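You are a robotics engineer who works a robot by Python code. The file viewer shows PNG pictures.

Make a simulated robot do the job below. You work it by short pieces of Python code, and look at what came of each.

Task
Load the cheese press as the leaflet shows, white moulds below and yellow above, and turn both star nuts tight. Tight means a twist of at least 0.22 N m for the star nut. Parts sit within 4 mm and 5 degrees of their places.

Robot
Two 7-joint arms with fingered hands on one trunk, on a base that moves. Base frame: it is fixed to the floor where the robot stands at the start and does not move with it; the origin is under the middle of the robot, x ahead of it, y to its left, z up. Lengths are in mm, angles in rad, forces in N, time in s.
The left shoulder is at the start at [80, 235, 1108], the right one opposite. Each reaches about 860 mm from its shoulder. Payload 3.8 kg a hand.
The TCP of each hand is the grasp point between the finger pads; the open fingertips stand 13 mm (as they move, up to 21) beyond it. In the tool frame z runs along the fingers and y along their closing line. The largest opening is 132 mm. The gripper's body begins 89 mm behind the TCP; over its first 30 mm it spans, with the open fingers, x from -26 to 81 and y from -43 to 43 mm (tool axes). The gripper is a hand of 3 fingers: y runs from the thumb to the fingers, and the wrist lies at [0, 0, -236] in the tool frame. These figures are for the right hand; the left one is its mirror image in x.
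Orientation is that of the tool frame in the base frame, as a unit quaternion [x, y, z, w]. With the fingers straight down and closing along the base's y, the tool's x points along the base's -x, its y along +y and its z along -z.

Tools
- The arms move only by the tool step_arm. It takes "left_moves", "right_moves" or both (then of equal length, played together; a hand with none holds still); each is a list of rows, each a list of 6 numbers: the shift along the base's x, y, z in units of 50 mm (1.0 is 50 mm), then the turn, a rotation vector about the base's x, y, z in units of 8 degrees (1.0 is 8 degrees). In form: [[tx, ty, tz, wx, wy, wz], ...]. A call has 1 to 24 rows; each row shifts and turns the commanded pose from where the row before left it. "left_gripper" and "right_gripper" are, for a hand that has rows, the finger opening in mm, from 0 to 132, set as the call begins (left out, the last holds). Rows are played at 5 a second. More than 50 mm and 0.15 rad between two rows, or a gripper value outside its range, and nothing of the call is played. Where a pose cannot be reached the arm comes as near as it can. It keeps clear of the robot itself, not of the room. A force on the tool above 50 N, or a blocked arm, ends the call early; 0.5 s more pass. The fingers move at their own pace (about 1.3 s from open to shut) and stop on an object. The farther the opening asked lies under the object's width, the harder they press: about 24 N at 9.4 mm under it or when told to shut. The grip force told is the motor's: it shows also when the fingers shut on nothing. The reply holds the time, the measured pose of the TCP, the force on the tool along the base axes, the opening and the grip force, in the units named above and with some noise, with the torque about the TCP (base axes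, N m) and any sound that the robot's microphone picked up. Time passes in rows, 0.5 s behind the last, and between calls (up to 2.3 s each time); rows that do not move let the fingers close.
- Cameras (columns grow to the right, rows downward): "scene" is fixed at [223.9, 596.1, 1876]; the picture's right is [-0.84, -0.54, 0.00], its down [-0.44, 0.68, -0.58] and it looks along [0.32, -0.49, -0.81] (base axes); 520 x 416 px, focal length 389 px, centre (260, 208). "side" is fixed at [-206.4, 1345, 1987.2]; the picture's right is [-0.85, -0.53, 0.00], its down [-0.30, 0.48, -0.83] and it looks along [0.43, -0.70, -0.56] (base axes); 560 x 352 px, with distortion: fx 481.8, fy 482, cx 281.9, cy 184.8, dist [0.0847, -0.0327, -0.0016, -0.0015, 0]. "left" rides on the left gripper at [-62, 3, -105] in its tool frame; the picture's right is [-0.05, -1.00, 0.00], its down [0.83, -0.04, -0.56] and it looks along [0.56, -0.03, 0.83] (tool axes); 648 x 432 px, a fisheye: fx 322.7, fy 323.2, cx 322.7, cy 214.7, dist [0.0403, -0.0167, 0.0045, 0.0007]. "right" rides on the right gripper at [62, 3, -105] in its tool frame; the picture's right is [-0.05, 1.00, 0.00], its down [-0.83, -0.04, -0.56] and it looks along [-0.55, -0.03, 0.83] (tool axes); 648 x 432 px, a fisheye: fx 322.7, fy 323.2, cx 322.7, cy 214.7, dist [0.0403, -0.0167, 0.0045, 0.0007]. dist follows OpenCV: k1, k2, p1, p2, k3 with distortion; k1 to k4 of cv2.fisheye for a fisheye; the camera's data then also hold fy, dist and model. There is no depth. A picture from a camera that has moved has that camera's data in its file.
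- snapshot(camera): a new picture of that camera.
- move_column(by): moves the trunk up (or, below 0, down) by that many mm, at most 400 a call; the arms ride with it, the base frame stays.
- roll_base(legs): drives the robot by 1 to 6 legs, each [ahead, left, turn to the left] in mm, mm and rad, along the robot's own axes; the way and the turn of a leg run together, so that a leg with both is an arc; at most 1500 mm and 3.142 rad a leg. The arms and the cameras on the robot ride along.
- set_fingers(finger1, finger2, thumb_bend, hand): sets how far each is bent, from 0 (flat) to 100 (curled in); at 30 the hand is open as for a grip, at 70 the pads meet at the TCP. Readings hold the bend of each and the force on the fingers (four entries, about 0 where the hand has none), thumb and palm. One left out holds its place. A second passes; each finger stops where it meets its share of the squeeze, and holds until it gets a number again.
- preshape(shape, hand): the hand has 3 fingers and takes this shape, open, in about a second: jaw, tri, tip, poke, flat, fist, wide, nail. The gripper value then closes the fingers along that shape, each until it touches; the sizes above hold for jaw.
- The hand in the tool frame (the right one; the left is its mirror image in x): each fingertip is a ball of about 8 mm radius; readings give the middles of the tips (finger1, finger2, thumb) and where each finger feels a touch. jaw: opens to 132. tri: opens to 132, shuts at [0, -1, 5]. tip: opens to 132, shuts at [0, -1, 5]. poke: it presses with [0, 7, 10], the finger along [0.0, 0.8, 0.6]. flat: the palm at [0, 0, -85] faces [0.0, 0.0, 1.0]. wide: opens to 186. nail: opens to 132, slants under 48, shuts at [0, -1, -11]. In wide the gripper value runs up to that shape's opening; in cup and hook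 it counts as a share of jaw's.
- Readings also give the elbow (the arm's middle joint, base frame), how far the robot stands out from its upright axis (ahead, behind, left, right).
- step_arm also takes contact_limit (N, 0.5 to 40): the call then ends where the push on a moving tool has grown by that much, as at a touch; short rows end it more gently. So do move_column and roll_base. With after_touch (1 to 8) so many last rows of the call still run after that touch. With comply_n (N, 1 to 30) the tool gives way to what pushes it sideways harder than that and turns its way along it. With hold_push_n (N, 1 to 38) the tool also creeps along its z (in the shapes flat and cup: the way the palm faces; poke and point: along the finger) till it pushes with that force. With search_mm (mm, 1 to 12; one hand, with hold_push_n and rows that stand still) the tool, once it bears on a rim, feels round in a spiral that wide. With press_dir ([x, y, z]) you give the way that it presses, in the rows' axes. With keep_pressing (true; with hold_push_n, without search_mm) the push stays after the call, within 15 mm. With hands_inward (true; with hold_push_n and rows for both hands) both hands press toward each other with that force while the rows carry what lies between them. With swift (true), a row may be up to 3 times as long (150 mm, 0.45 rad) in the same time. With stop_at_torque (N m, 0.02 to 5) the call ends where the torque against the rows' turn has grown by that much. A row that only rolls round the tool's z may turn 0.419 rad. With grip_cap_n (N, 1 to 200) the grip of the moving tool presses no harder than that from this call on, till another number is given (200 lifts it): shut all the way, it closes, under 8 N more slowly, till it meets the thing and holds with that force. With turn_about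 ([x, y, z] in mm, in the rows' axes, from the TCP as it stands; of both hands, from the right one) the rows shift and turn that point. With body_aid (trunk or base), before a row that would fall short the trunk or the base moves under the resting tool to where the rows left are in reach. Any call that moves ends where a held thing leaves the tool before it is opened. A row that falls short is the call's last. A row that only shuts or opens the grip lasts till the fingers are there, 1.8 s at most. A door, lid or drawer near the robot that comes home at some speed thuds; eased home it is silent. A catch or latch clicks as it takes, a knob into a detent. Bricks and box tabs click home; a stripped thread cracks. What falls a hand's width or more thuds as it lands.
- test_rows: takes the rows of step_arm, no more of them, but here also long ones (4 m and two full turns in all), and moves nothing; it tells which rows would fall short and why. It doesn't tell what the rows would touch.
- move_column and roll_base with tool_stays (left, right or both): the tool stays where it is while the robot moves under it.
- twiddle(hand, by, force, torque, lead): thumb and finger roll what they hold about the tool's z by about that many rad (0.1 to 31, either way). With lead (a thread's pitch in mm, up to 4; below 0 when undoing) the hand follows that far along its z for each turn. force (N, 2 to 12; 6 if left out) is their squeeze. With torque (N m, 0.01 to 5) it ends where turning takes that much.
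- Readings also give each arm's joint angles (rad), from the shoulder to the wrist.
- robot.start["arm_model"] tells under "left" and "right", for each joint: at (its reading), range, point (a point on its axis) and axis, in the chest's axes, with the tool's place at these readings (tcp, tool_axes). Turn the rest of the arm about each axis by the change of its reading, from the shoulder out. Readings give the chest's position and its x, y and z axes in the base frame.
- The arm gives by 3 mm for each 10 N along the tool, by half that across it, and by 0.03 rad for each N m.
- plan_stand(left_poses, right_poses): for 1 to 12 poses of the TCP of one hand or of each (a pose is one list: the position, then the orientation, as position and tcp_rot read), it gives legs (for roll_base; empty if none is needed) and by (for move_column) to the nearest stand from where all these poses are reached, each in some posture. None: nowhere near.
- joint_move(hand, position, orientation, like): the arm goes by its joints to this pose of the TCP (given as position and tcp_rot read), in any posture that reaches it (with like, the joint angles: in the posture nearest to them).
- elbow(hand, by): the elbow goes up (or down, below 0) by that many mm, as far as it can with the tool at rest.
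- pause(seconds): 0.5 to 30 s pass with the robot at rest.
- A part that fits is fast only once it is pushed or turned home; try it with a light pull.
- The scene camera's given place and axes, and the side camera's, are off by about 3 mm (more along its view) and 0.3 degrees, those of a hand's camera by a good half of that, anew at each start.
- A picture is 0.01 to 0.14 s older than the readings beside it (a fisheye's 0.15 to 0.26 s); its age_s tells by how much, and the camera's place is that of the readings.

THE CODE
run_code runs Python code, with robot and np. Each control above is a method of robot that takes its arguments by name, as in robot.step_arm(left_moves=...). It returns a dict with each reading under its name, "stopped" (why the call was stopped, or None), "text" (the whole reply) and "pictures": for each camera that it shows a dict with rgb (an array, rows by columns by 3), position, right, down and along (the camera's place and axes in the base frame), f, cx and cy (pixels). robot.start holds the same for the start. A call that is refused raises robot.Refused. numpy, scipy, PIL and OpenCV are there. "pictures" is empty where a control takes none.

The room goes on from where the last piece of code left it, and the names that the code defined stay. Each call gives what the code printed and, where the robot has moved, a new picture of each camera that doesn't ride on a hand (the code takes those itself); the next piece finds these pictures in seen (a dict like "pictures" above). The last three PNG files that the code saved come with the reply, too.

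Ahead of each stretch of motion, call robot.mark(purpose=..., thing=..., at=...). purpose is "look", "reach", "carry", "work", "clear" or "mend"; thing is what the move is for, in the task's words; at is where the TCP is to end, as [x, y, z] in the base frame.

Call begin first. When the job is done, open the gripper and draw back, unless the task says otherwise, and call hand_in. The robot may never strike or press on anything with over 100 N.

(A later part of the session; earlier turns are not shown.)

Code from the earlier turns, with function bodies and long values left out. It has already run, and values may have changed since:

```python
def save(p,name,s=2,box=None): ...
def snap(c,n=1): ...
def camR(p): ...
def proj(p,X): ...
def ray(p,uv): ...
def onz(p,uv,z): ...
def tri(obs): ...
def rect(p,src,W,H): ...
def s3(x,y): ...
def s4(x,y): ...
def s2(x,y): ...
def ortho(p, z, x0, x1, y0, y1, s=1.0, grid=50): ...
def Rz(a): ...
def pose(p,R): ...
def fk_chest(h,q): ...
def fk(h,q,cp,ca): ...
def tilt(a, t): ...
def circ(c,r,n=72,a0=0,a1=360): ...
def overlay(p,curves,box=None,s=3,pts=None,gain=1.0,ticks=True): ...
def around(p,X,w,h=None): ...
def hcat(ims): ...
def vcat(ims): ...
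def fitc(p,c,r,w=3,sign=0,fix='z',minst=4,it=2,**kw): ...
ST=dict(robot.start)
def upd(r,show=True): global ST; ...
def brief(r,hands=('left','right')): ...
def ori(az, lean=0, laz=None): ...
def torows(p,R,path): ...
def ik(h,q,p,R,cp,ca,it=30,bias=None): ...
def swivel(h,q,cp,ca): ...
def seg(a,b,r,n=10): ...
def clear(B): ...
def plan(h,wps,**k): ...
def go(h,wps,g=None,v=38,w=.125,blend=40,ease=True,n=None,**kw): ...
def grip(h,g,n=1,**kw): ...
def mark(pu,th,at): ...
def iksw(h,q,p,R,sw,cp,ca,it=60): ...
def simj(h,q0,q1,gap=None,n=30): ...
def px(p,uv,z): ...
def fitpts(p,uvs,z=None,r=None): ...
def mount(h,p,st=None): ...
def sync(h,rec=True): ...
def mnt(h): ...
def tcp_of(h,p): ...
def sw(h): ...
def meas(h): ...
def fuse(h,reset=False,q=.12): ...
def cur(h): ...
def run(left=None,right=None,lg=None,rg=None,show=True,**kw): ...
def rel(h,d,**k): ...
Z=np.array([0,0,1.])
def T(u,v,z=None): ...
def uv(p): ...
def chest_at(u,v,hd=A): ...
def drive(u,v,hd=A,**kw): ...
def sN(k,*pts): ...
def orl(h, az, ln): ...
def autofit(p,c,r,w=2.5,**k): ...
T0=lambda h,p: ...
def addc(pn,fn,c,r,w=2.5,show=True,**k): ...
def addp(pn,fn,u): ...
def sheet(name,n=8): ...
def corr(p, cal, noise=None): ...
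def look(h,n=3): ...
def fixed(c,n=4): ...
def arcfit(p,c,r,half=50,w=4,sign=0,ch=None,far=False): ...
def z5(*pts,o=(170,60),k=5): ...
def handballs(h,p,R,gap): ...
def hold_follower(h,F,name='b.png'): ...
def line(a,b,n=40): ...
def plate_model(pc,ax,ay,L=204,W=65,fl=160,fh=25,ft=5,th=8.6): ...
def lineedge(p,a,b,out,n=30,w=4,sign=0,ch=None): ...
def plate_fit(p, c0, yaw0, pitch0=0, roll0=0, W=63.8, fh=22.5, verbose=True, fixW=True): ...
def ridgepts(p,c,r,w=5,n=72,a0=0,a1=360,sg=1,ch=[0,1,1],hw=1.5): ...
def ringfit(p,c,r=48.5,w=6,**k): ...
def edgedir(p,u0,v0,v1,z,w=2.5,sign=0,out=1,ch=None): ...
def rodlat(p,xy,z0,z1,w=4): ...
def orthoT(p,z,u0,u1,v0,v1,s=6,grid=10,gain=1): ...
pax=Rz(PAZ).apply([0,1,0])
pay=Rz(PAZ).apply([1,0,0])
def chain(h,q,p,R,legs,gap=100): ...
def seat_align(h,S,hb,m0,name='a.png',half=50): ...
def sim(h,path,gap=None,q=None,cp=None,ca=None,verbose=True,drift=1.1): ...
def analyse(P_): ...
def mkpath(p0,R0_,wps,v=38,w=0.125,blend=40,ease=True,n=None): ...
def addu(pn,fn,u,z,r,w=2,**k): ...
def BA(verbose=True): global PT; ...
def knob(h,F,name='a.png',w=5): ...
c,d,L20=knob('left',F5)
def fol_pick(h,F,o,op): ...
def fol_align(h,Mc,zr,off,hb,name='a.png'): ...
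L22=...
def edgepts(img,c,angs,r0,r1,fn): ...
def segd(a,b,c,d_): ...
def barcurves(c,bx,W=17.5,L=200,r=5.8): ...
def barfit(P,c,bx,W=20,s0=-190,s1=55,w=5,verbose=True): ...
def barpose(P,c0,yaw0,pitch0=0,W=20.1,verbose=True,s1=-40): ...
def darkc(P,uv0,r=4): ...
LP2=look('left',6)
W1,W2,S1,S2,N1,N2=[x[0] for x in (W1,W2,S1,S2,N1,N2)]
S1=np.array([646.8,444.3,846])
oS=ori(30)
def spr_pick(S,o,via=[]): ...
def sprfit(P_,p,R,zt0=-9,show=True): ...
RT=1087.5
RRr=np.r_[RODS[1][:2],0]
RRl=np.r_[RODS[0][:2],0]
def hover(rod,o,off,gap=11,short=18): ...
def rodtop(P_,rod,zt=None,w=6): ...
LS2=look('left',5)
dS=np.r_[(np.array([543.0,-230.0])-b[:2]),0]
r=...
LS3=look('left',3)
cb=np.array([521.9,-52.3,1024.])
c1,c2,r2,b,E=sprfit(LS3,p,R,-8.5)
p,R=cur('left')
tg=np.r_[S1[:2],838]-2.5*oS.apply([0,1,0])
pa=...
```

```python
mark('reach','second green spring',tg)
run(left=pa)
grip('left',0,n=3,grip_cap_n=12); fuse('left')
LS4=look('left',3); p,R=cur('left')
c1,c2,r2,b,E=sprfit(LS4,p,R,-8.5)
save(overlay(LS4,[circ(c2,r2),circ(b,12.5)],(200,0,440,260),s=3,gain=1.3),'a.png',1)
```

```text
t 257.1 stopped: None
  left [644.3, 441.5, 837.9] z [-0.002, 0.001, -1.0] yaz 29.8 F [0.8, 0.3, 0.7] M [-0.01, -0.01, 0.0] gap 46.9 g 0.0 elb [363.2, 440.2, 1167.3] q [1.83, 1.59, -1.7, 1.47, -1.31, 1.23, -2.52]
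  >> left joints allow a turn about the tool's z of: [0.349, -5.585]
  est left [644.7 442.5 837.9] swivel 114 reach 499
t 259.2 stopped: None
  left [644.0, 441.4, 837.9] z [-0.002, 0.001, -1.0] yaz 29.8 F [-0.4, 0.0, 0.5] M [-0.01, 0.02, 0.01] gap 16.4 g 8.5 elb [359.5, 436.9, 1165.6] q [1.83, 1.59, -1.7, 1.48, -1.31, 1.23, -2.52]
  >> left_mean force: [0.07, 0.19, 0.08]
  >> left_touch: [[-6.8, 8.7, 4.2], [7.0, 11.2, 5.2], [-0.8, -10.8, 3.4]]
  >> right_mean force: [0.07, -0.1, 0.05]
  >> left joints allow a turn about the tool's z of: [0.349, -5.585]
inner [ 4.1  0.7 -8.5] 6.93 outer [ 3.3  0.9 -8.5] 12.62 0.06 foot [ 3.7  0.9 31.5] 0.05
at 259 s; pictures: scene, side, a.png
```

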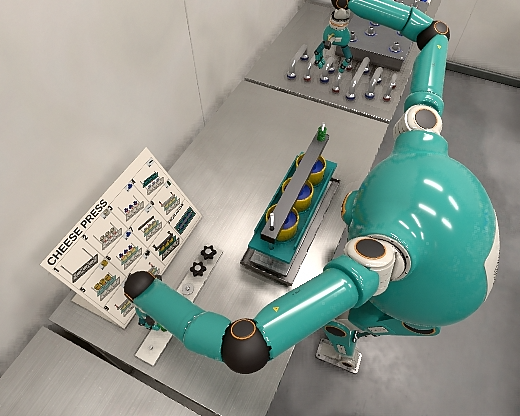

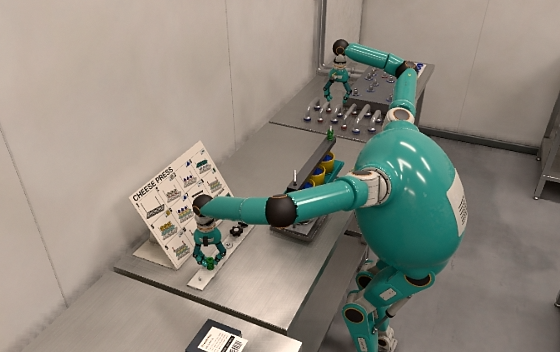

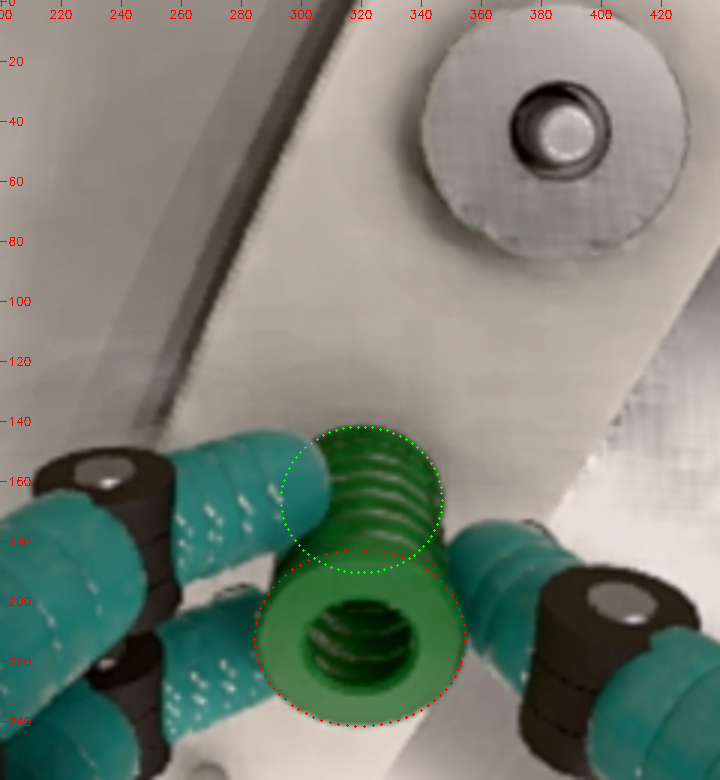

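```python
p,R=cur('left')
offS=np.array([3.0,1.0,31.5])
mark('carry','green spring onto left rod',RRl+1053*Z)
hv=hover(RRl,oS,offS,gap=10)
pa=plan('left',[(p+62*Z,R),(T(600,220,1085),None),(hv+np.array([5,35,10]),None),(hv,oS)],v=42,blend=45,ease='soft'); print(len(pa))
print(np.round([a[0]-p for a in pa[:3]],1)); print(np.round([a[0]-hv for a in pa[-7:]],1))
sim('left',pa,gap=25)
run(left=pa)
LS5=look('left',5); p,R=cur('left')
c1,c2,r2,b,E=sprfit(LS5,p,R,-8.5)
save(overlay(LS5,[circ(c2,r2),circ(b,12.5),circ(RRl+RT*Z,4),circ(RRl+1023*Z,6.2)],(270,60,370,250),s=6,gain=1.1),'a.png',1)
```

```text
16
[[  0.    0.   21.5]
 [ -2.2  -4.3  58.8]
 [-11.5 -22.8  90. ]]
[[ 47.4 104.2 -21.7]
 [ 28.4  73.1  -7.4]
 [  9.8  41.9   6. ]
 [  2.5  17.3   5. ]
 [  0.6   4.3   1.2]
 [  0.1   0.6   0.2]
 [  0.    0.    0. ]]
left rows 16 err 0.0 hand {'rodL': 27, 'rodR': 326, 'leaf': 82} arm {'rodL': 195, 'rodR': 423, 'leaf': 198} elbow [ 370.  396. 1273.] swivel 95 reach 347-499 q [2.49, 1.49, -1.25, 2.15, -0.82, 1.82, -1.41]
t 262.7 stopped: None
  left [492.3, 136.1, 1128.4] z [-0.002, 0.001, -1.0] yaz 29.8 F [-0.4, -0.4, -0.5] M [0.01, 0.0, 0.0] gap 14.6 g 12.2 elb [366.2, 392.5, 1281.2] q [2.57, 1.49, -1.34, 2.14, -0.81, 1.8, -1.43]
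  >> left_touch: [[-8.1, 9.1, 4.8], [7.5, 11.0, 5.5], [-0.5, -9.7, 4.3]]
  >> left joints allow a turn about the tool's z of: [1.745, -4.538]
  est left [ 491.4  137.9 1129.3] swivel 97 reach 349
inner [ 3.4  1.5 -8.5] 6.28 outer [ 3.4  1.4 -8.5] 12.31 0.08 foot [ 2.7  1.5 31.5] 0.1
at 263 s; pictures: scene, side, a.png
```

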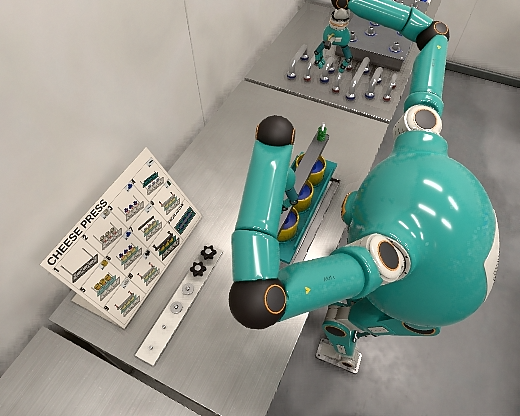

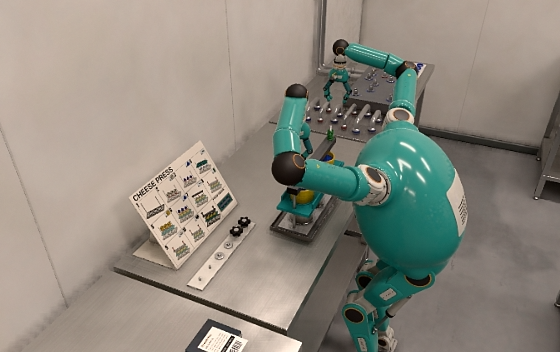

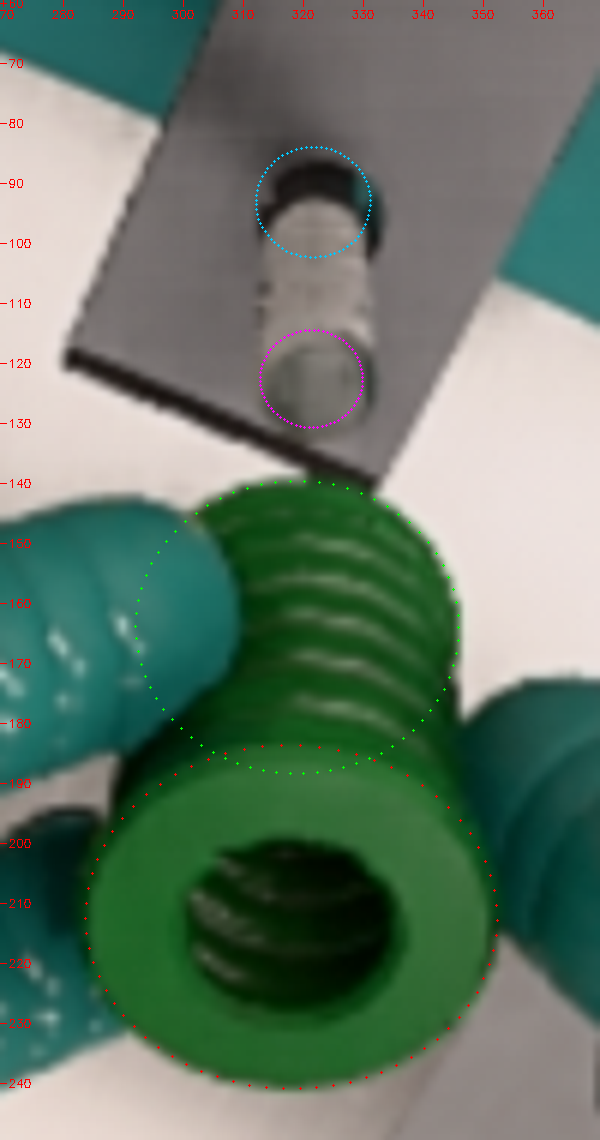

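```python
cR=np.ravel(onz(LS5,(322.2,124.3),RT)); cR2,rR,E,e=fitc(LS5,cR,4.1,w=2,it=2,minst=1.5); print(cR,cR2,rR,e)
cR=(cR+cR2)/2 if np.linalg.norm(cR-cR2)<1.2 else cR
dS=np.r_[(cR-b)[:2],0]+0.4*R.apply([1,0,0]); print(dS,R.inv().apply(dS))
p,R=cur('left')
go('left',[(p+dS-4*Z,R)],v=10,ease='soft',show=False)
p,R=cur('left')
r=go('left',[(p-14*Z,R)],v=4,ease=False,contact_limit=2.5)
if not r['stopped']:
    p,R=cur('left'); r=go('left',[(np.r_[p[:2],1046],R)],v=8,ease=False,contact_limit=3)
LS6=look('left',3); save(overlay(LS6,[],(240,90,400,300),s=4),'a.png',1)
```

```text
[ 499.   126.4 1087.5] [ 498.6  127.  1087.5] 4.259864063530758 0.15253195607466719
[  7.3 -13.9   0. ] [-15.7  -0.6  -0. ]
t 265.2 stopped: None
  left [498.6, 123.7, 1111.1] z [-0.002, 0.001, -1.0] yaz 29.8 F [0.0, 1.0, -0.6] M [0.0, 0.01, 0.0] gap 14.6 g 12.1 elb [376.1, 390.3, 1279.9] q [2.53, 1.45, -1.37, 2.18, -0.85, 1.73, -1.41]
  >> left_touch: [[-7.8, 9.1, 5.0], [8.2, 11.4, 5.5], [-0.1, -10.8, 4.3]]
  >> left joints allow a turn about the tool's z of: [1.745, -4.538]
  est left [ 498.6  123.5 1111.1] swivel 99 reach 340
t 267.7 stopped: stopped in row 7 (left hand): the force on the tool changed by as much as was asked; the commanded pose now lies on the row's line, as far along as the tool got
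  left [498.7, 122.6, 1071.4] z [0.002, 0.003, -1.0] yaz 29.7 F [1.6, 0.0, -0.6] M [0.04, -0.02, 0.03] gap 15.6 g 11.8 elb [378.2, 391.1, 1269.5] q [2.5, 1.47, -1.42, 2.27, -0.92, 1.63, -1.4]
  >> left_touch: [[-8.2, 9.8, 4.7], [8.6, 10.4, 5.3], [0.1, -9.6, 3.4]]
  >> left joints allow a turn about the tool's z of: [1.745, -4.538]
  >> stopped in row 7 (left hand): the force on the tool changed by as much as was asked; the commanded pose now lies on the row's line, as far along as the tool got
  est left [ 498.7  123.  1071.5] swivel 102 reach 316
at 268 s; pictures: scene, side, a.png
```

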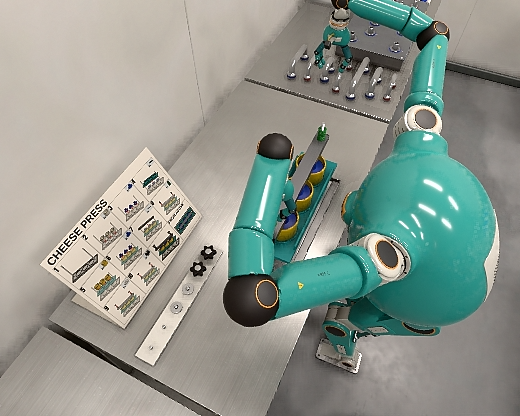

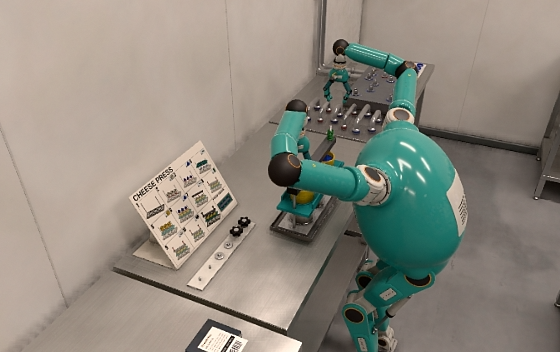

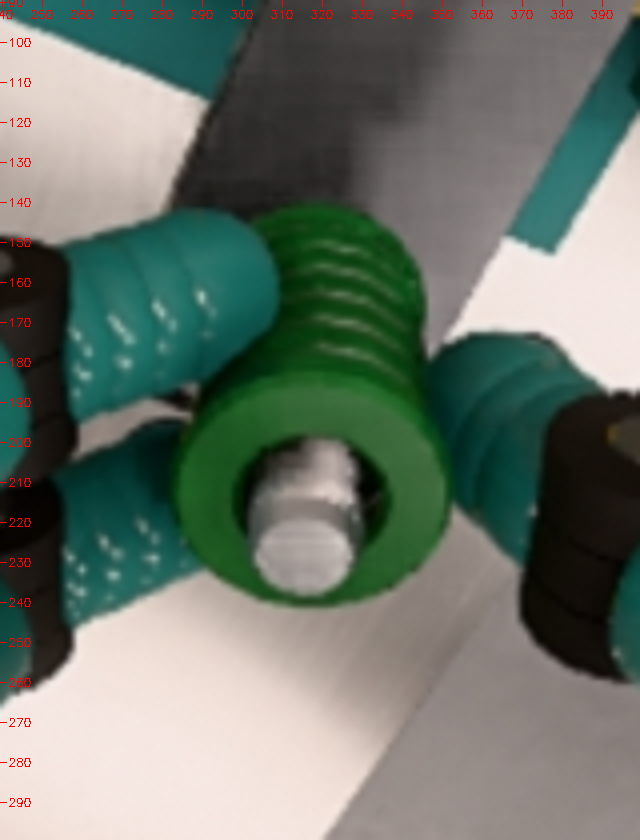

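```python
p,R=cur('left')
tg=p+R.apply([0.5,0.9,0])
r=go('left',[(tg,R),(np.r_[tg[:2],1046],R)],v=5,blend=0.3,ease=False,contact_limit=3.5)
LS6=look('left',3); save(overlay(LS6,[],(240,90,400,300),s=4),'a.png',1)
```

```text
t 268.7 stopped: stopped in row 2 (left hand): the force on the tool changed by as much as was asked; the commanded pose now lies on the row's line, as far along as the tool got
  left [497.7, 123.4, 1070.7] z [0.002, 0.003, -1.0] yaz 29.7 F [0.0, 0.8, -0.4] M [-0.02, 0.0, 0.0] gap 16.5 g 12.3 elb [378.7, 394.8, 1268.6] q [2.49, 1.47, -1.42, 2.27, -0.92, 1.63, -1.4]
  >> left_touch: [[-7.9, 10.8, 4.9], [9.0, 11.6, 5.0], [-0.5, -9.6, 3.3]]
  >> left joints allow a turn about the tool's z of: [1.745, -4.538]
  >> stopped in row 2 (left hand): the force on the tool changed by as much as was asked; the commanded pose now lies on the row's line, as far along as the tool got
  est left [ 498.3  123.7 1070.9] swivel 101 reach 316
at 269 s; pictures: scene, side, a.png
```

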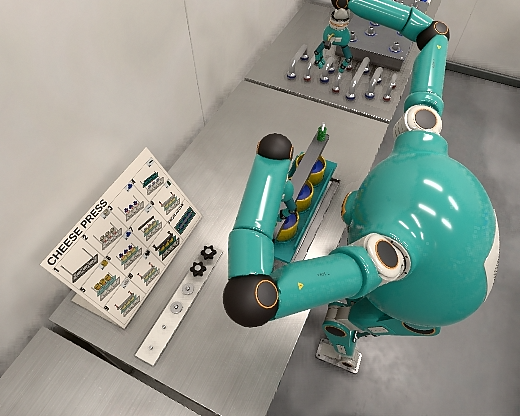

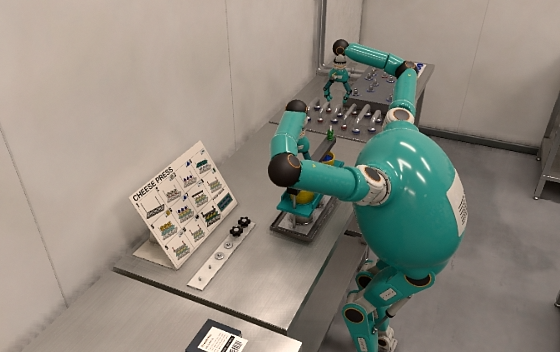

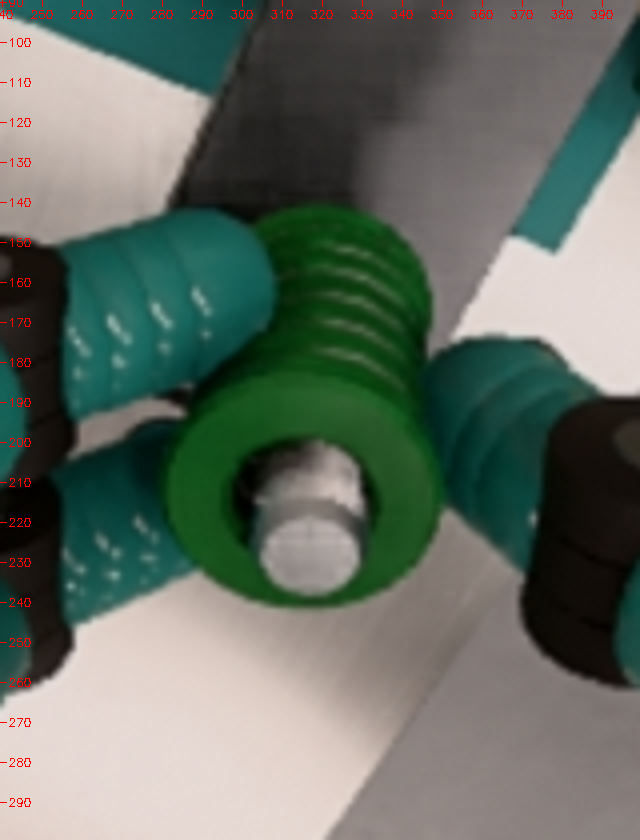

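```python
LS6=look('left',6); p,R=cur('left')
for zt0 in (-8.5,-10.5):
    c1,c2,r2,b,E=sprfit(LS6,p,R,zt0)
for z_ in (1087.5,1089):
    cR=np.ravel(onz(LS6,(317,228.3),z_)); cR2,rR,E2,e=fitc(LS6,cR,3.8,w=2,it=2,sign=-1,minst=1.5); print(cR2,R.inv().apply(cR2-p),rR,e)
# rod top height from the two views
print(tri([(LS5,(322.2,124.6)),(LS6,proj(LS6,cR2)[0])]))
print(tri([(LS2,(318.5,121.2)),(LS3,(307.5,263))]))
print(R.inv().apply(LS6['position']-p))
save(overlay(LS6,[circ(c2,r2),circ(b,12.5),circ(cR2,rR)],(270,130,370,250),s=8),'a.png',1)
```

```text
inner [ 3.7  2.2 -8.5] 6.73 outer [ 3.6  2.3 -8.5] 12.51 0.07 foot [ 3.2  1.2 31.5] 0.05
inner [  2.4   2.2 -10.5] 6.62 outer [  2.3   2.3 -10.5] 12.25 0.08 foot [ 2.5  1.2 29.5] 0.04
[ 497.7  128.  1087.5] [  4.1   1.6 -16.6] 4.106251986790046 0.07976219154796693
[ 498.3  127.  1089. ] [  3.    1.7 -18.1] 4.035774605103687 0.07774444801980596
(array([ 499.5,  125.2, 1092. ]), [array([0.4, 0. ]), array([-0.5, -0. ])])
(array([ 543.3, -230.4, 1089.6]), [array([-0.4, -0. ]), array([0.6, 0. ])])
[ -60.7    3.1 -104.9]
at 269 s; pictures: a.png
```

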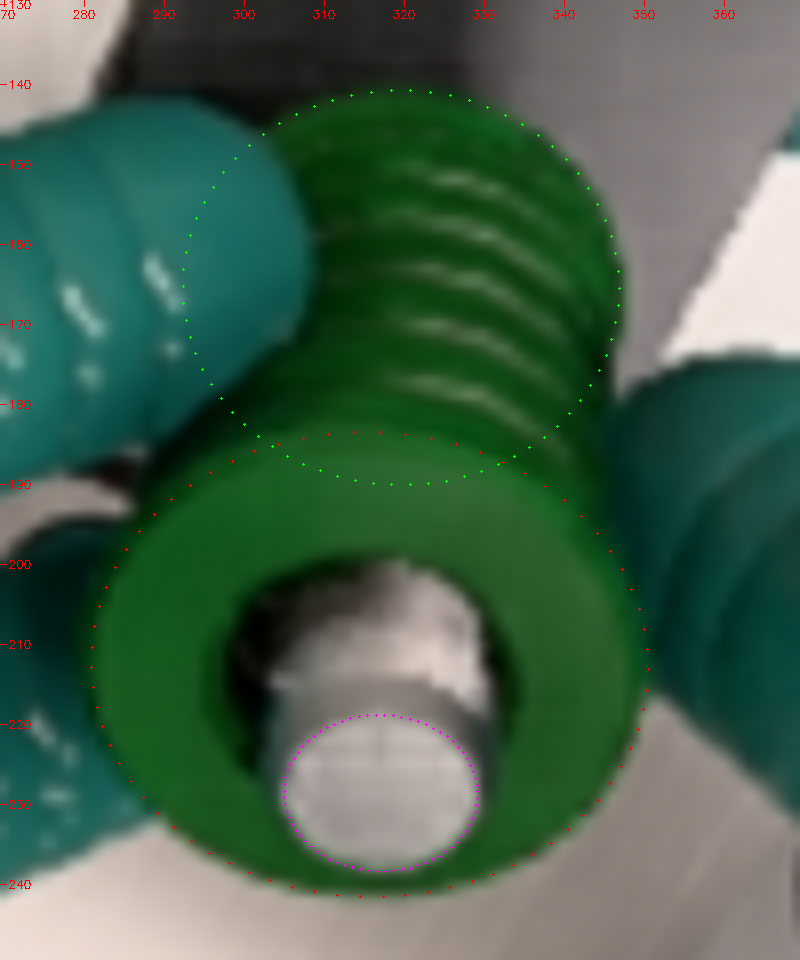

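```python
p,R=cur('left')
tg=p+R.apply([-0.7,0.2,0])
r=go('left',[(p+2*Z,R),(tg+2*Z,R)],v=2,blend=0.1,ease='soft',show=False)
LS7=look('left',5); p,R=cur('left')
c1,c2,r2,b,E=sprfit(LS7,p,R,-9.5)
cR=np.ravel(onz(LS7,(317,227),1090)); cR2,rR,E2,e=fitc(LS7,cR,4,w=4,it=3,sign=-1,minst=1.5); print(cR2,R.inv().apply(cR2-p),rR,e)
save(overlay(LS7,[circ(c2,r2),circ(b,12.5),circ(cR2,rR)],(270,130,370,250),s=6),'a.png',1)
```

```text
inner [ 3.   1.8 -9.5] 6.67 outer [ 2.8  2.  -9.5] 12.44 0.06 foot [ 2.7  1.2 30.5] 0.04
[ 500.2  126.3 1090. ] [  1.9   1.6 -17.1] 3.951299135255627 0.08068171108734057
at 270 s; pictures: scene, side, a.png
```

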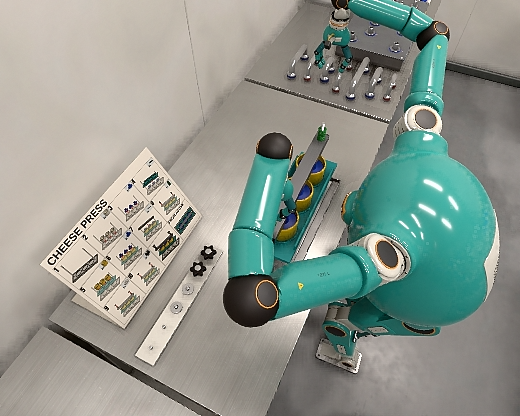

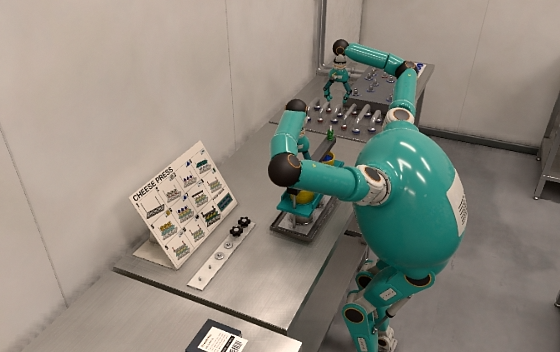

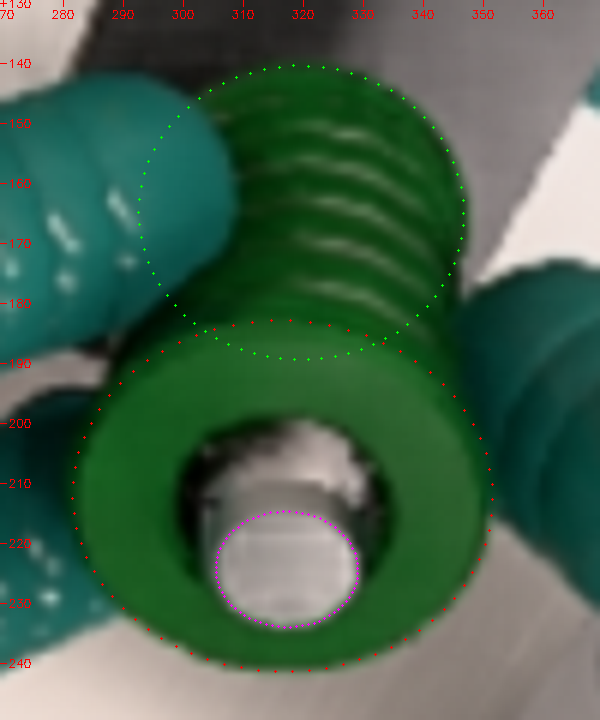

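```python
p,R=cur('left')
tg=p+R.apply([-0.4,0.45,0])
r=go('left',[(tg,R),(np.r_[tg[:2],1046],R)],v=5,blend=0.1,ease=False,contact_limit=4)
LS6=look('left',3); save(overlay(LS6,[],(240,90,400,300),s=4),'a.png',1)
```

```text
t 271.6 stopped: stopped in row 6 (left hand): the force on the tool changed by as much as was asked; the commanded pose now lies on the row's line, as far along as the tool got
  left [499.4, 123.6, 1053.3] z [0.002, 0.003, -1.0] yaz 29.7 F [-0.6, 0.5, 0.2] M [0.03, 0.0, 0.03] gap 16.6 g 12.1 elb [377.3, 397.1, 1265.3] q [2.45, 1.48, -1.42, 2.31, -0.96, 1.6, -1.39]
  >> left_touch: [[-7.7, 9.5, 5.4], [8.4, 11.0, 5.5], [0.0, -9.0, 2.7]]
  >> left joints allow a turn about the tool's z of: [1.745, -4.538]
  >> stopped in row 6 (left hand): the force on the tool changed by as much as was asked; the commanded pose now lies on the row's line, as far along as the tool got
  est left [ 499.6  123.2 1054. ] swivel 102 reach 306
at 272 s; pictures: scene, side, a.png
```

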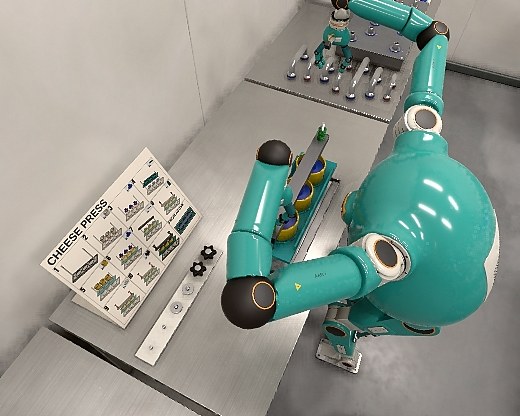

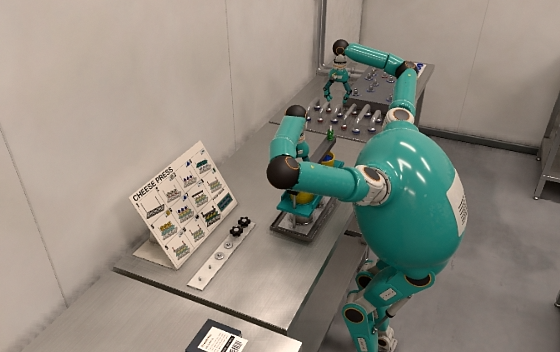

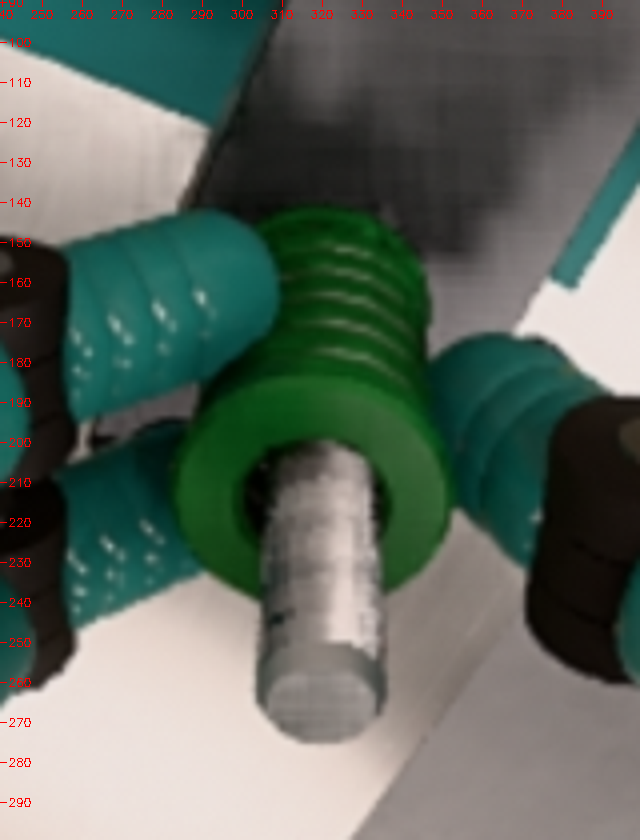

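```python
for P_,Wc in ((LS4,W2),(LP2,W2),(LP2,W1)):
    co,ro,E,e=fitc(P_,np.r_[Wc[:2],813],17.5,w=5,it=3,minst=1.5); ci,ri,E2,e2=fitc(P_,co,6.5,w=4,it=2,sign=1)
    print(co,round(ro,2),round(e,2),ci,round(ri,2),round(e2,2), P_['position'])
co,ro,E,e=fitc(LS4,np.r_[W2[:2],813],17.5,w=5,it=3,minst=1.5); ci,ri,E2,e2=fitc(LS4,co,6.5,w=4,it=2,sign=1)
ci2,_,_,_=fitc(LP2,np.r_[W2[:2],813],6.5,w=4,it=2,sign=1)
print(tri([(LS4,proj(LS4,ci)[0]),(LP2,proj(LP2,ci2)[0]),(L22,(309,368.3)),(L20,(375,375.5))]))
a=overlay(LS4,[circ(co,ro),circ(ci,ri)],(330,0,440,100),s=7)
Wt=np.r_[co[:2],813]
b_=overlay(L22,[circ(Wt,17.3),circ(Wt-7*Z,17.3)],around(L22,Wt,22),s=16)
c_=overlay(L20,[circ(Wt,17.3),circ(Wt-7*Z,17.3)],around(L20,Wt,22),s=16)
save(hcat([a,b_,c_]),'a.png',1)
```

```text
[653.2 384.5 813. ] 17.17 0.11 [652.7 384.2 813. ] 6.73 0.04 [677.6 391.  942.7]
[655.2 385.1 813. ] 16.31 0.1 [655.2 385.6 813. ] 6.48 0.09 [ 659.8  272.8 1081. ]
[663.1 323.1 813. ] 16.4 0.1 [663.1 323.2 813. ] 6.51 0.09 [ 659.8  272.8 1081. ]
(array([653.3, 384.8, 811.2]), [array([-2.9,  0.2]), array([ 2.7, -0.2]), array([-0.4,  0.1]), array([-0.4,  0.5])])
at 272 s; pictures: none, as the robot has not moved
```

View a.png

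```text
The path a.png is not an absolute path, it should start with `/`. Maybe you meant /a.png?
```

```python
a=overlay(LS4,[circ(co,ro),circ(ci,ri)],(330,0,440,100),s=5)
Wt=np.r_[653.3,384.8,811.5]
b_=overlay(L22,[circ(Wt,17),circ(Wt-6*Z,17)],around(L22,Wt,22),s=12)
c_=overlay(L20,[circ(Wt,17),circ(Wt-6*Z,17)],around(L20,Wt,22),s=12)
save(hcat([a,b_,c_]),'a.png',1)
```

```text
at 272 s; pictures: a.png
```

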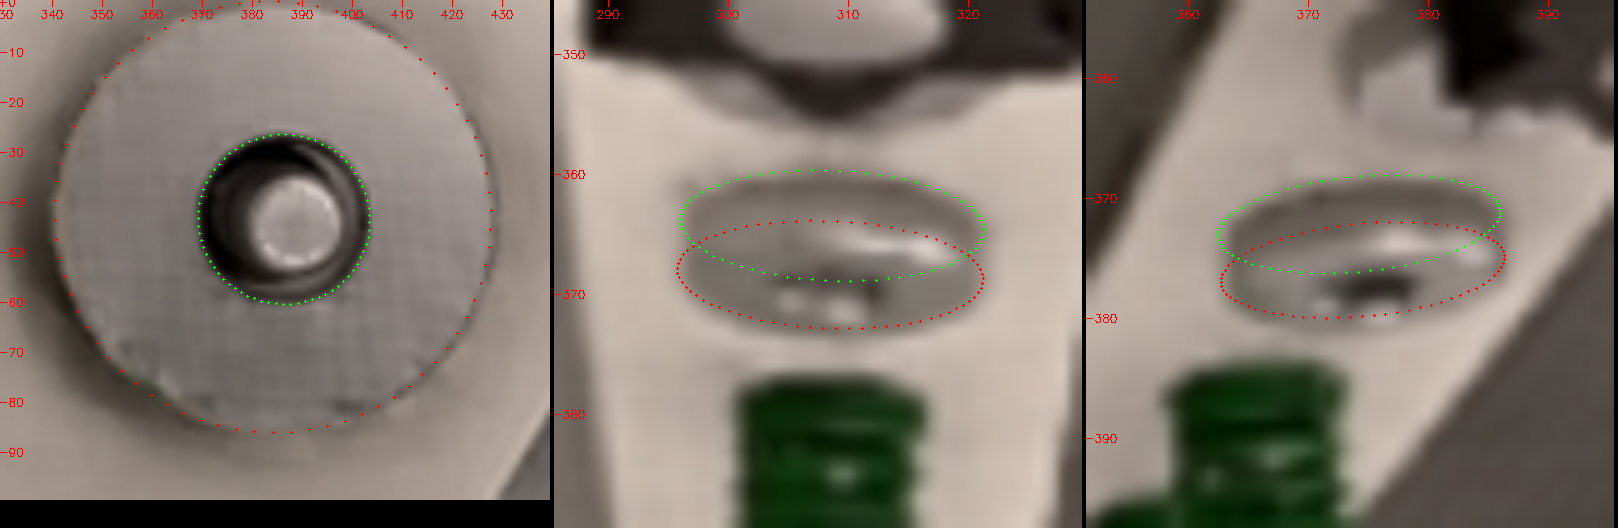

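```python
W2=np.array([653.0,384.4,812]); W1=np.array([660.9,322.2,812])
p,R=cur('left')
mark('clear','green spring on left rod',np.r_[p[:2],1120])
grip('left',46); fuse('left')
p,R=cur('left')
mark('reach','washer',np.r_[W2[:2],808])
pa=plan('left',[(p+72*Z,R),(T(610,190,1090),None),(np.r_[W2[:2],900]+np.array([-5,-10,0]),oS),(np.r_[W2[:2],862],oS)],v=44,blend=35,ease='soft'); print(len(pa))
print(np.round([a[0]-p for a in pa[:5]],1))
sim('left',pa,gap=46)
run(left=pa)
r=upd(robot.preshape(shape='nail',hand='left'),False); print({k:r[k] for k in r if k.startswith('left')})
LW0=look('left',2); save(LW0['rgb'],'a.png',1)
```

```text
t 272.9 stopped: None
  left [499.5, 123.7, 1053.3] z [-0.001, 0.003, -1.0] yaz 29.7 F [0.0, 0.0, -0.1] M [-0.03, -0.01, 0.01] gap 46.6 g 0.0 elb [377.3, 397.1, 1265.3] q [2.45, 1.48, -1.42, 2.31, -0.96, 1.6, -1.39]
  >> left_mean force: [-0.08, -0.19, 0.22]
  >> right_mean force: [0.07, 0.04, 0.27]
  >> left joints allow a turn about the tool's z of: [1.745, -4.538]
15
[[  0.    0.   23.8]
 [  3.2   5.5  59.3]
 [ 19.1  32.4  63.7]
 [ 40.7  68.8  54.3]
 [ 62.2 105.2  44.9]]
left rows 15 err 0.0 hand {'rodL': 15, 'rodR': 291, 'leaf': 74} arm {'rodL': 181, 'rodR': 380, 'leaf': 198} elbow [ 366.  438. 1164.] swivel 108 reach 321-473 q [1.79, 1.58, -1.53, 1.61, -1.37, 1.33, -2.33]
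t 276.2 stopped: None
  left [652.9, 385.2, 860.8] z [-0.001, 0.003, -1.0] yaz 29.7 F [-0.6, 0.8, 0.5] M [-0.01, -0.05, 0.01] gap 47.0 g 0.1 elb [367.7, 434.4, 1179.3] q [1.87, 1.56, -1.66, 1.6, -1.35, 1.28, -2.35]
  >> left joints allow a turn about the tool's z of: [0.524, -5.411]
  est left [653.1 384.9 861.5] swivel 111 reach 475
{'left_position': [652.8, 385.3, 860.9], 'left_tcp_rot': [0.502, 0.865, 0.001, -0.001], 'left_contact_force': [0.1, -0.7, 0.2], 'left_moment': [0.01, 0.02, 0.01], 'left_finger_gap': 124.7, 'left_grasp_force': 0.0, 'left_shape': 'nail', 'left_bend': [31.0, 31.0, 32.0], 'left_finger forces': [0.1, 0.1, 0.1, 0.1, 0.0, 0.0], 'left_fingertips': [[-12.1, 73.3, 6.5], [12.4, 72.5, 5.9], [-0.2, -72.6, 4.9]], 'left_joint angles': [1.866, 1.564, -1.655, 1.599, -1.347, 1.283, -2.346], 'left_elbow': [367.7, 434.4, 1179.3]}
at 277 s; pictures: scene, side, a.png
```

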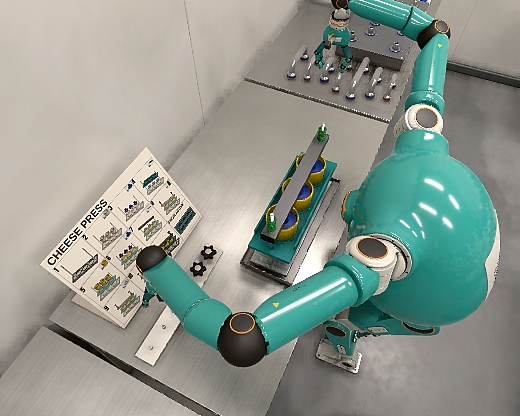

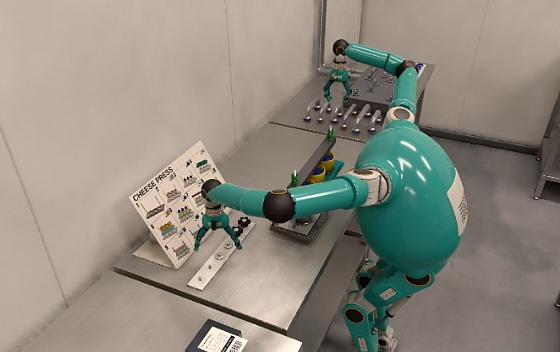

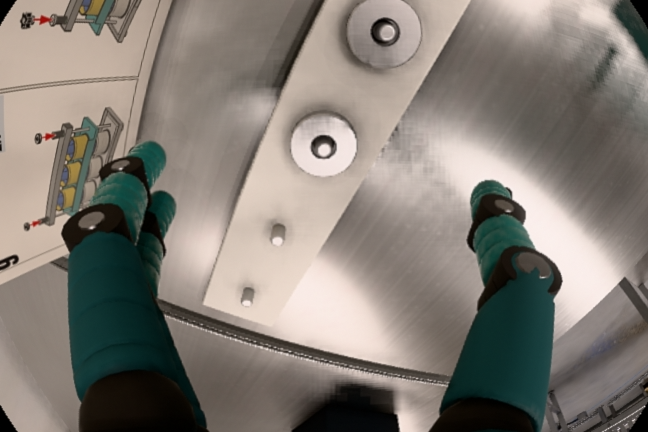

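```python
LW0=look('left',4)
for Wc in (W2,W1):
    co,ro,E,e=fitc(LW0,np.r_[Wc[:2],812],17,w=5,it=3,minst=1.5); ci,ri,E2,e2=fitc(LW0,co,6.6,w=4,it=2,sign=1)
    print(co,round(ro,2),round(e,2),ci,round(ri,2),round(e2,2)); Wc[:2]=(co[:2]+ci[:2])/2
fuse('left')
tg=np.r_[W2[:2],835]-1.5*oS.apply([0,1,0])
go('left',[(tg,oS)],g=44,v=6,ease='soft')
print(ST['left_fingertips'],ST['left_finger_gap'],ST['left_bend'])
LW1=look('left',3); save(overlay(LW1,[circ(W2,17)],(200,60,440,280),s=4),'a.png',1)
```

```text
[652.5 385.3 812. ] 16.86 0.11 [652.4 385.4 812. ] 6.64 0.08
[660.8 321.8 812. ] 17.14 0.13 [660.4 321.5 812. ] 6.74 0.05
t 279.2 stopped: None
  left [651.7, 384.3, 833.5] z [-0.002, 0.001, -1.0] yaz 30.3 F [0.3, 0.4, 0.5] M [0.02, -0.01, -0.02] gap 47.1 g 4.9 elb [370.4, 437.8, 1168.7] q [1.81, 1.55, -1.66, 1.6, -1.37, 1.22, -2.33]
  >> left joints allow a turn about the tool's z of: [0.698, -5.411]
  est left [651.3 384.6 834.4] swivel 113 reach 474
[[-12.0, 29.4, -10.6], [12.2, 28.7, -10.9], [-0.3, -34.5, -7.6]] 47.1 [61.0, 61.0, 42.0]
at 279 s; pictures: scene, side, a.png
```

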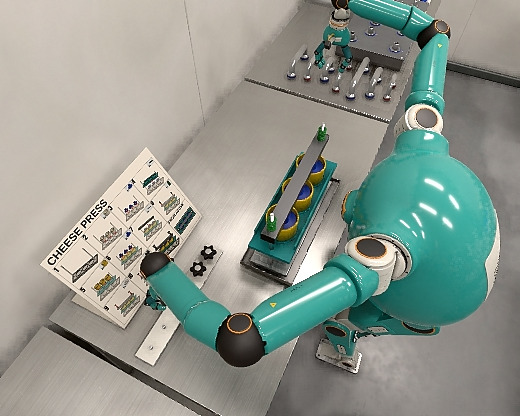

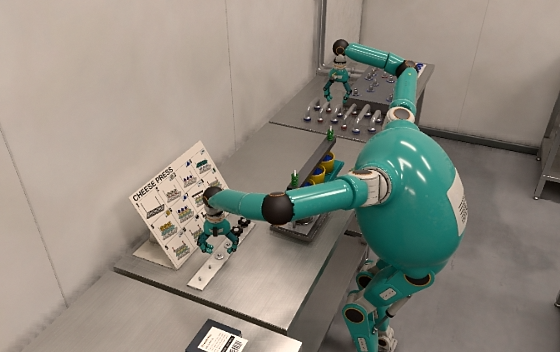

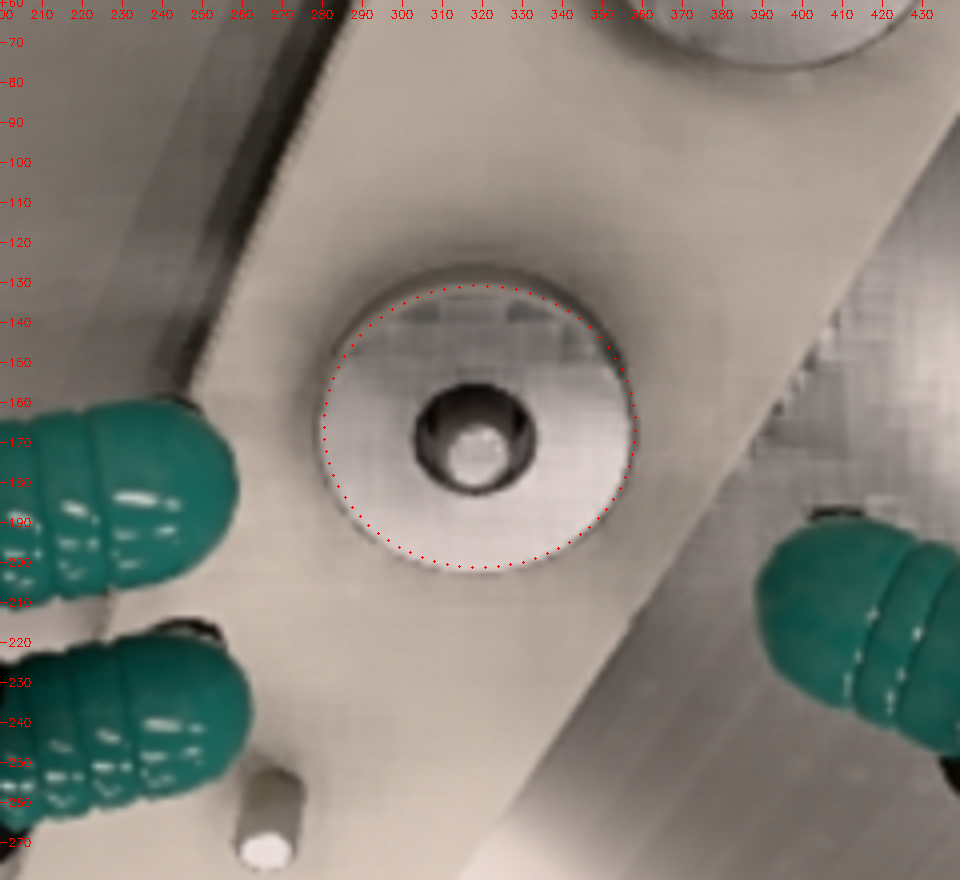

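```python
co,ro,E,e=fitc(LW1,W2,17,w=4,it=3,minst=1.5); print(co,ro)
def wash_pick(Wc,o):
    tg=np.r_[Wc[:2],809]
    go('left',[(tg+10*Z,o),(tg,o)],v=10,blend=3,ease='soft',g=44,show=False)
    r=upd(robot.step_arm(left_moves=[[0.]*6]*4,hold_push_n=3),False); brief(r,['left']); print(r['left_fingertips'])
    return r
r=wash_pick(np.r_[(co[:2]+W2[:2])/2,0],oS)
```

```text
[652.8 385.6 812. ] 17.266917354654897
t 281.5 stopped: None
  left [653.3, 384.8, 805.6] z [-0.001, 0.003, -1.0] yaz 30.3 F [-0.3, -0.5, 3.2] M [0.05, -0.04, 0.02] gap 42.0 g 0.0 elb [381.3, 432.6, 1156.2] q [1.76, 1.51, -1.67, 1.58, -1.38, 1.16, -2.33]
  >> left_mean force: [0.14, -0.19, 0.22]
  >> left_touch: [[-11.5, 25.0, -2.6], [10.7, 25.0, -2.7], -]
  >> right_mean force: [-0.05, 0.03, -0.08]
  >> left joints allow a turn about the tool's z of: [0.524, -5.411]
[[-12.0, 29.4, -10.6], [12.2, 28.7, -10.9], [0.6, -31.3, -11.6]]
at 282 s; pictures: scene, side
```

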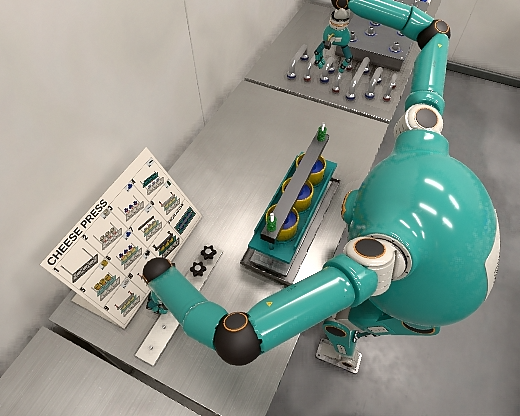

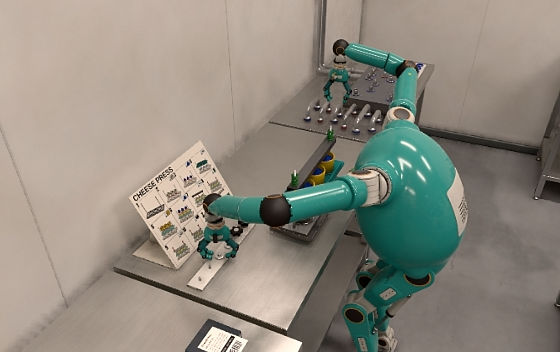

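```python
r=upd(robot.step_arm(left_moves=[[0.]*6]*4,left_gripper=0,grip_cap_n=5,hold_push_n=3),False); brief(r,['left']); print(r['left_fingertips'],r['left_finger forces'])
fuse('left',True)
LW2=look('left',3); save(overlay(LW2,[],(200,80,440,280),s=4),'a.png',1)
```

```text
t 282.8 stopped: None
  left [654.8, 385.6, 804.6] z [0.002, 0.003, -1.0] yaz 30.4 F [2.4, 1.4, 3.3] M [-0.01, 0.01, 0.01] gap 25.4 g 2.6 elb [381.3, 432.6, 1156.2] q [1.76, 1.51, -1.67, 1.57, -1.38, 1.16, -2.33]
  >> left_mean force: [0.73, 0.84, 2.78]
  >> left_touch: [[-10.2, 12.9, -7.2], [8.6, 11.3, -5.8], [0.3, -24.8, -2.9]]
  >> right_mean force: [0.22, 0.15, 0.06]
  >> left joints allow a turn about the tool's z of: [0.524, -5.411]
[[-12.4, 18.3, -11.3], [12.4, 16.2, -11.0], [0.1, -27.7, -12.1]] [2.9, 2.9, 0.1, 0.0, 1.0, 0.0]
at 283 s; pictures: scene, side, a.png
```

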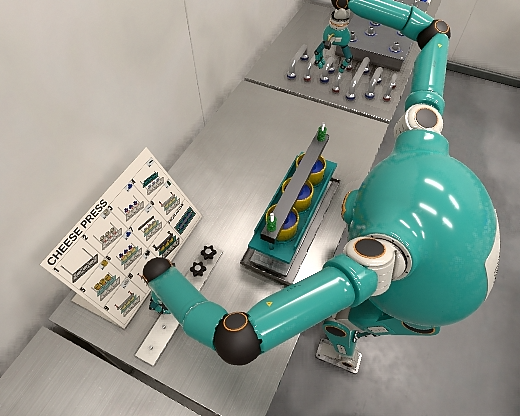

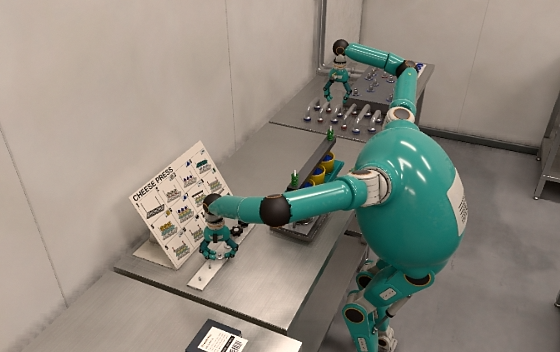

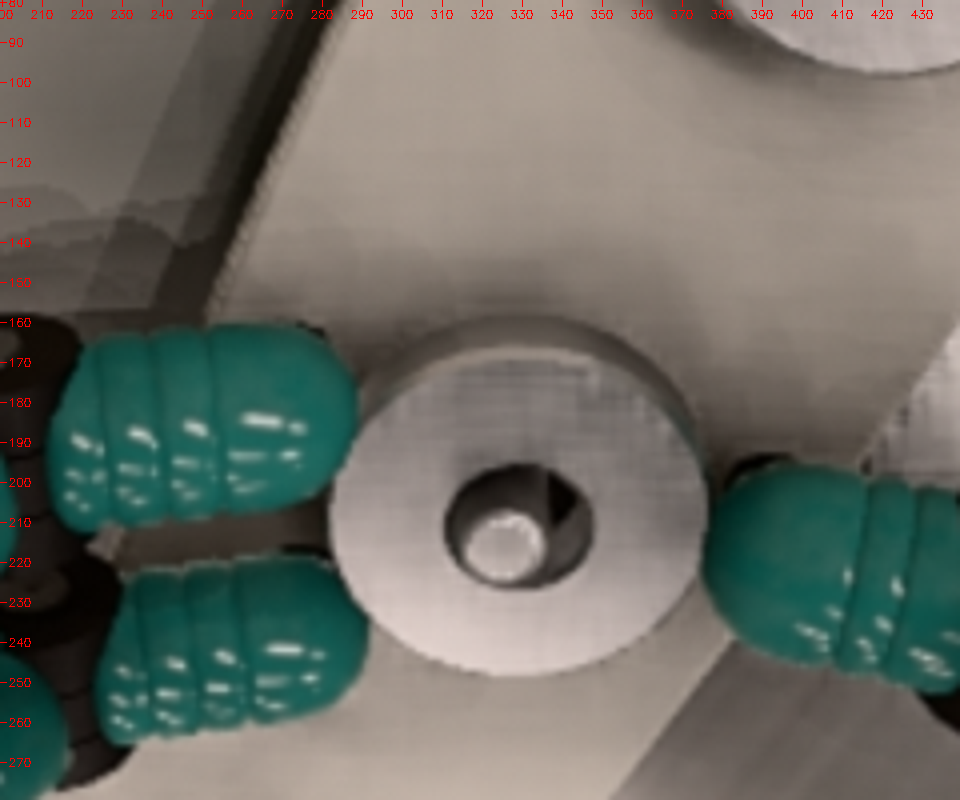

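```python
r=upd(robot.step_arm(left_moves=[[0.]*6]*3,hold_push_n=2),False); brief(r,['left']); print(r['left_fingertips'],r['left_finger forces'])
fuse('left',True)
if r['left_finger forces'][4]>3:
    mark('carry','washer onto right rod',RRr+1062*Z)
    p,R=cur('left')
    go('left',[(p+32*Z,R)],v=8,ease='soft'); print(ST['left_fingertips'],ST['left_finger forces'])
LW3=look('left',3); save(overlay(LW3,[],(200,80,440,280),s=4),'a.png',1)
```

```text
t 283.7 stopped: None
  left [652.7, 384.9, 805.1] z [-0.002, 0.001, -1.0] yaz 30.4 F [0.8, 0.8, 0.7] M [-0.01, 0.0, 0.02] gap 22.9 g 5.0 elb [381.3, 432.6, 1156.2] q [1.76, 1.51, -1.67, 1.57, -1.38, 1.16, -2.33]
  >> left_mean force: [1.08, 0.8, 2.94]
  >> left_touch: [[-10.1, 14.7, -8.6], [6.5, 11.1, -6.6], [-0.4, -18.3, -11.2]]
  >> right_mean force: [-0.22, -0.06, -0.21]
  >> left joints allow a turn about the tool's z of: [0.524, -5.411]
[[-11.9, 18.7, -10.4], [12.4, 16.2, -11.0], [0.4, -25.2, -11.3]] [4.9, 2.5, 0.1, 0.1, 5.2, 0.0]
t 285.4 stopped: None
  left [652.8, 383.3, 837.1] z [-0.002, 0.001, -1.0] yaz 30.4 F [-0.5, -0.3, -0.2] M [0.0, 0.01, 0.01] gap 21.9 g 5.4 elb [377.2, 434.7, 1165.3] q [1.8, 1.54, -1.64, 1.6, -1.37, 1.23, -2.33]
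  >> left_touch: [[-9.0, 13.9, -9.7], [7.1, 10.8, -7.1], [-0.9, -18.6, -10.0]]
  >> left joints allow a turn about the tool's z of: [0.524, -5.411]
  est left [652.9 384.4 837. ] swivel 112 reach 476
[[-11.8, 19.0, -9.8], [11.8, 16.4, -9.7], [-0.4, -23.7, -12.2]] [3.9, 2.2, 0.1, 0.0, 5.4, 0.1]
at 285 s; pictures: scene, side, a.png
```

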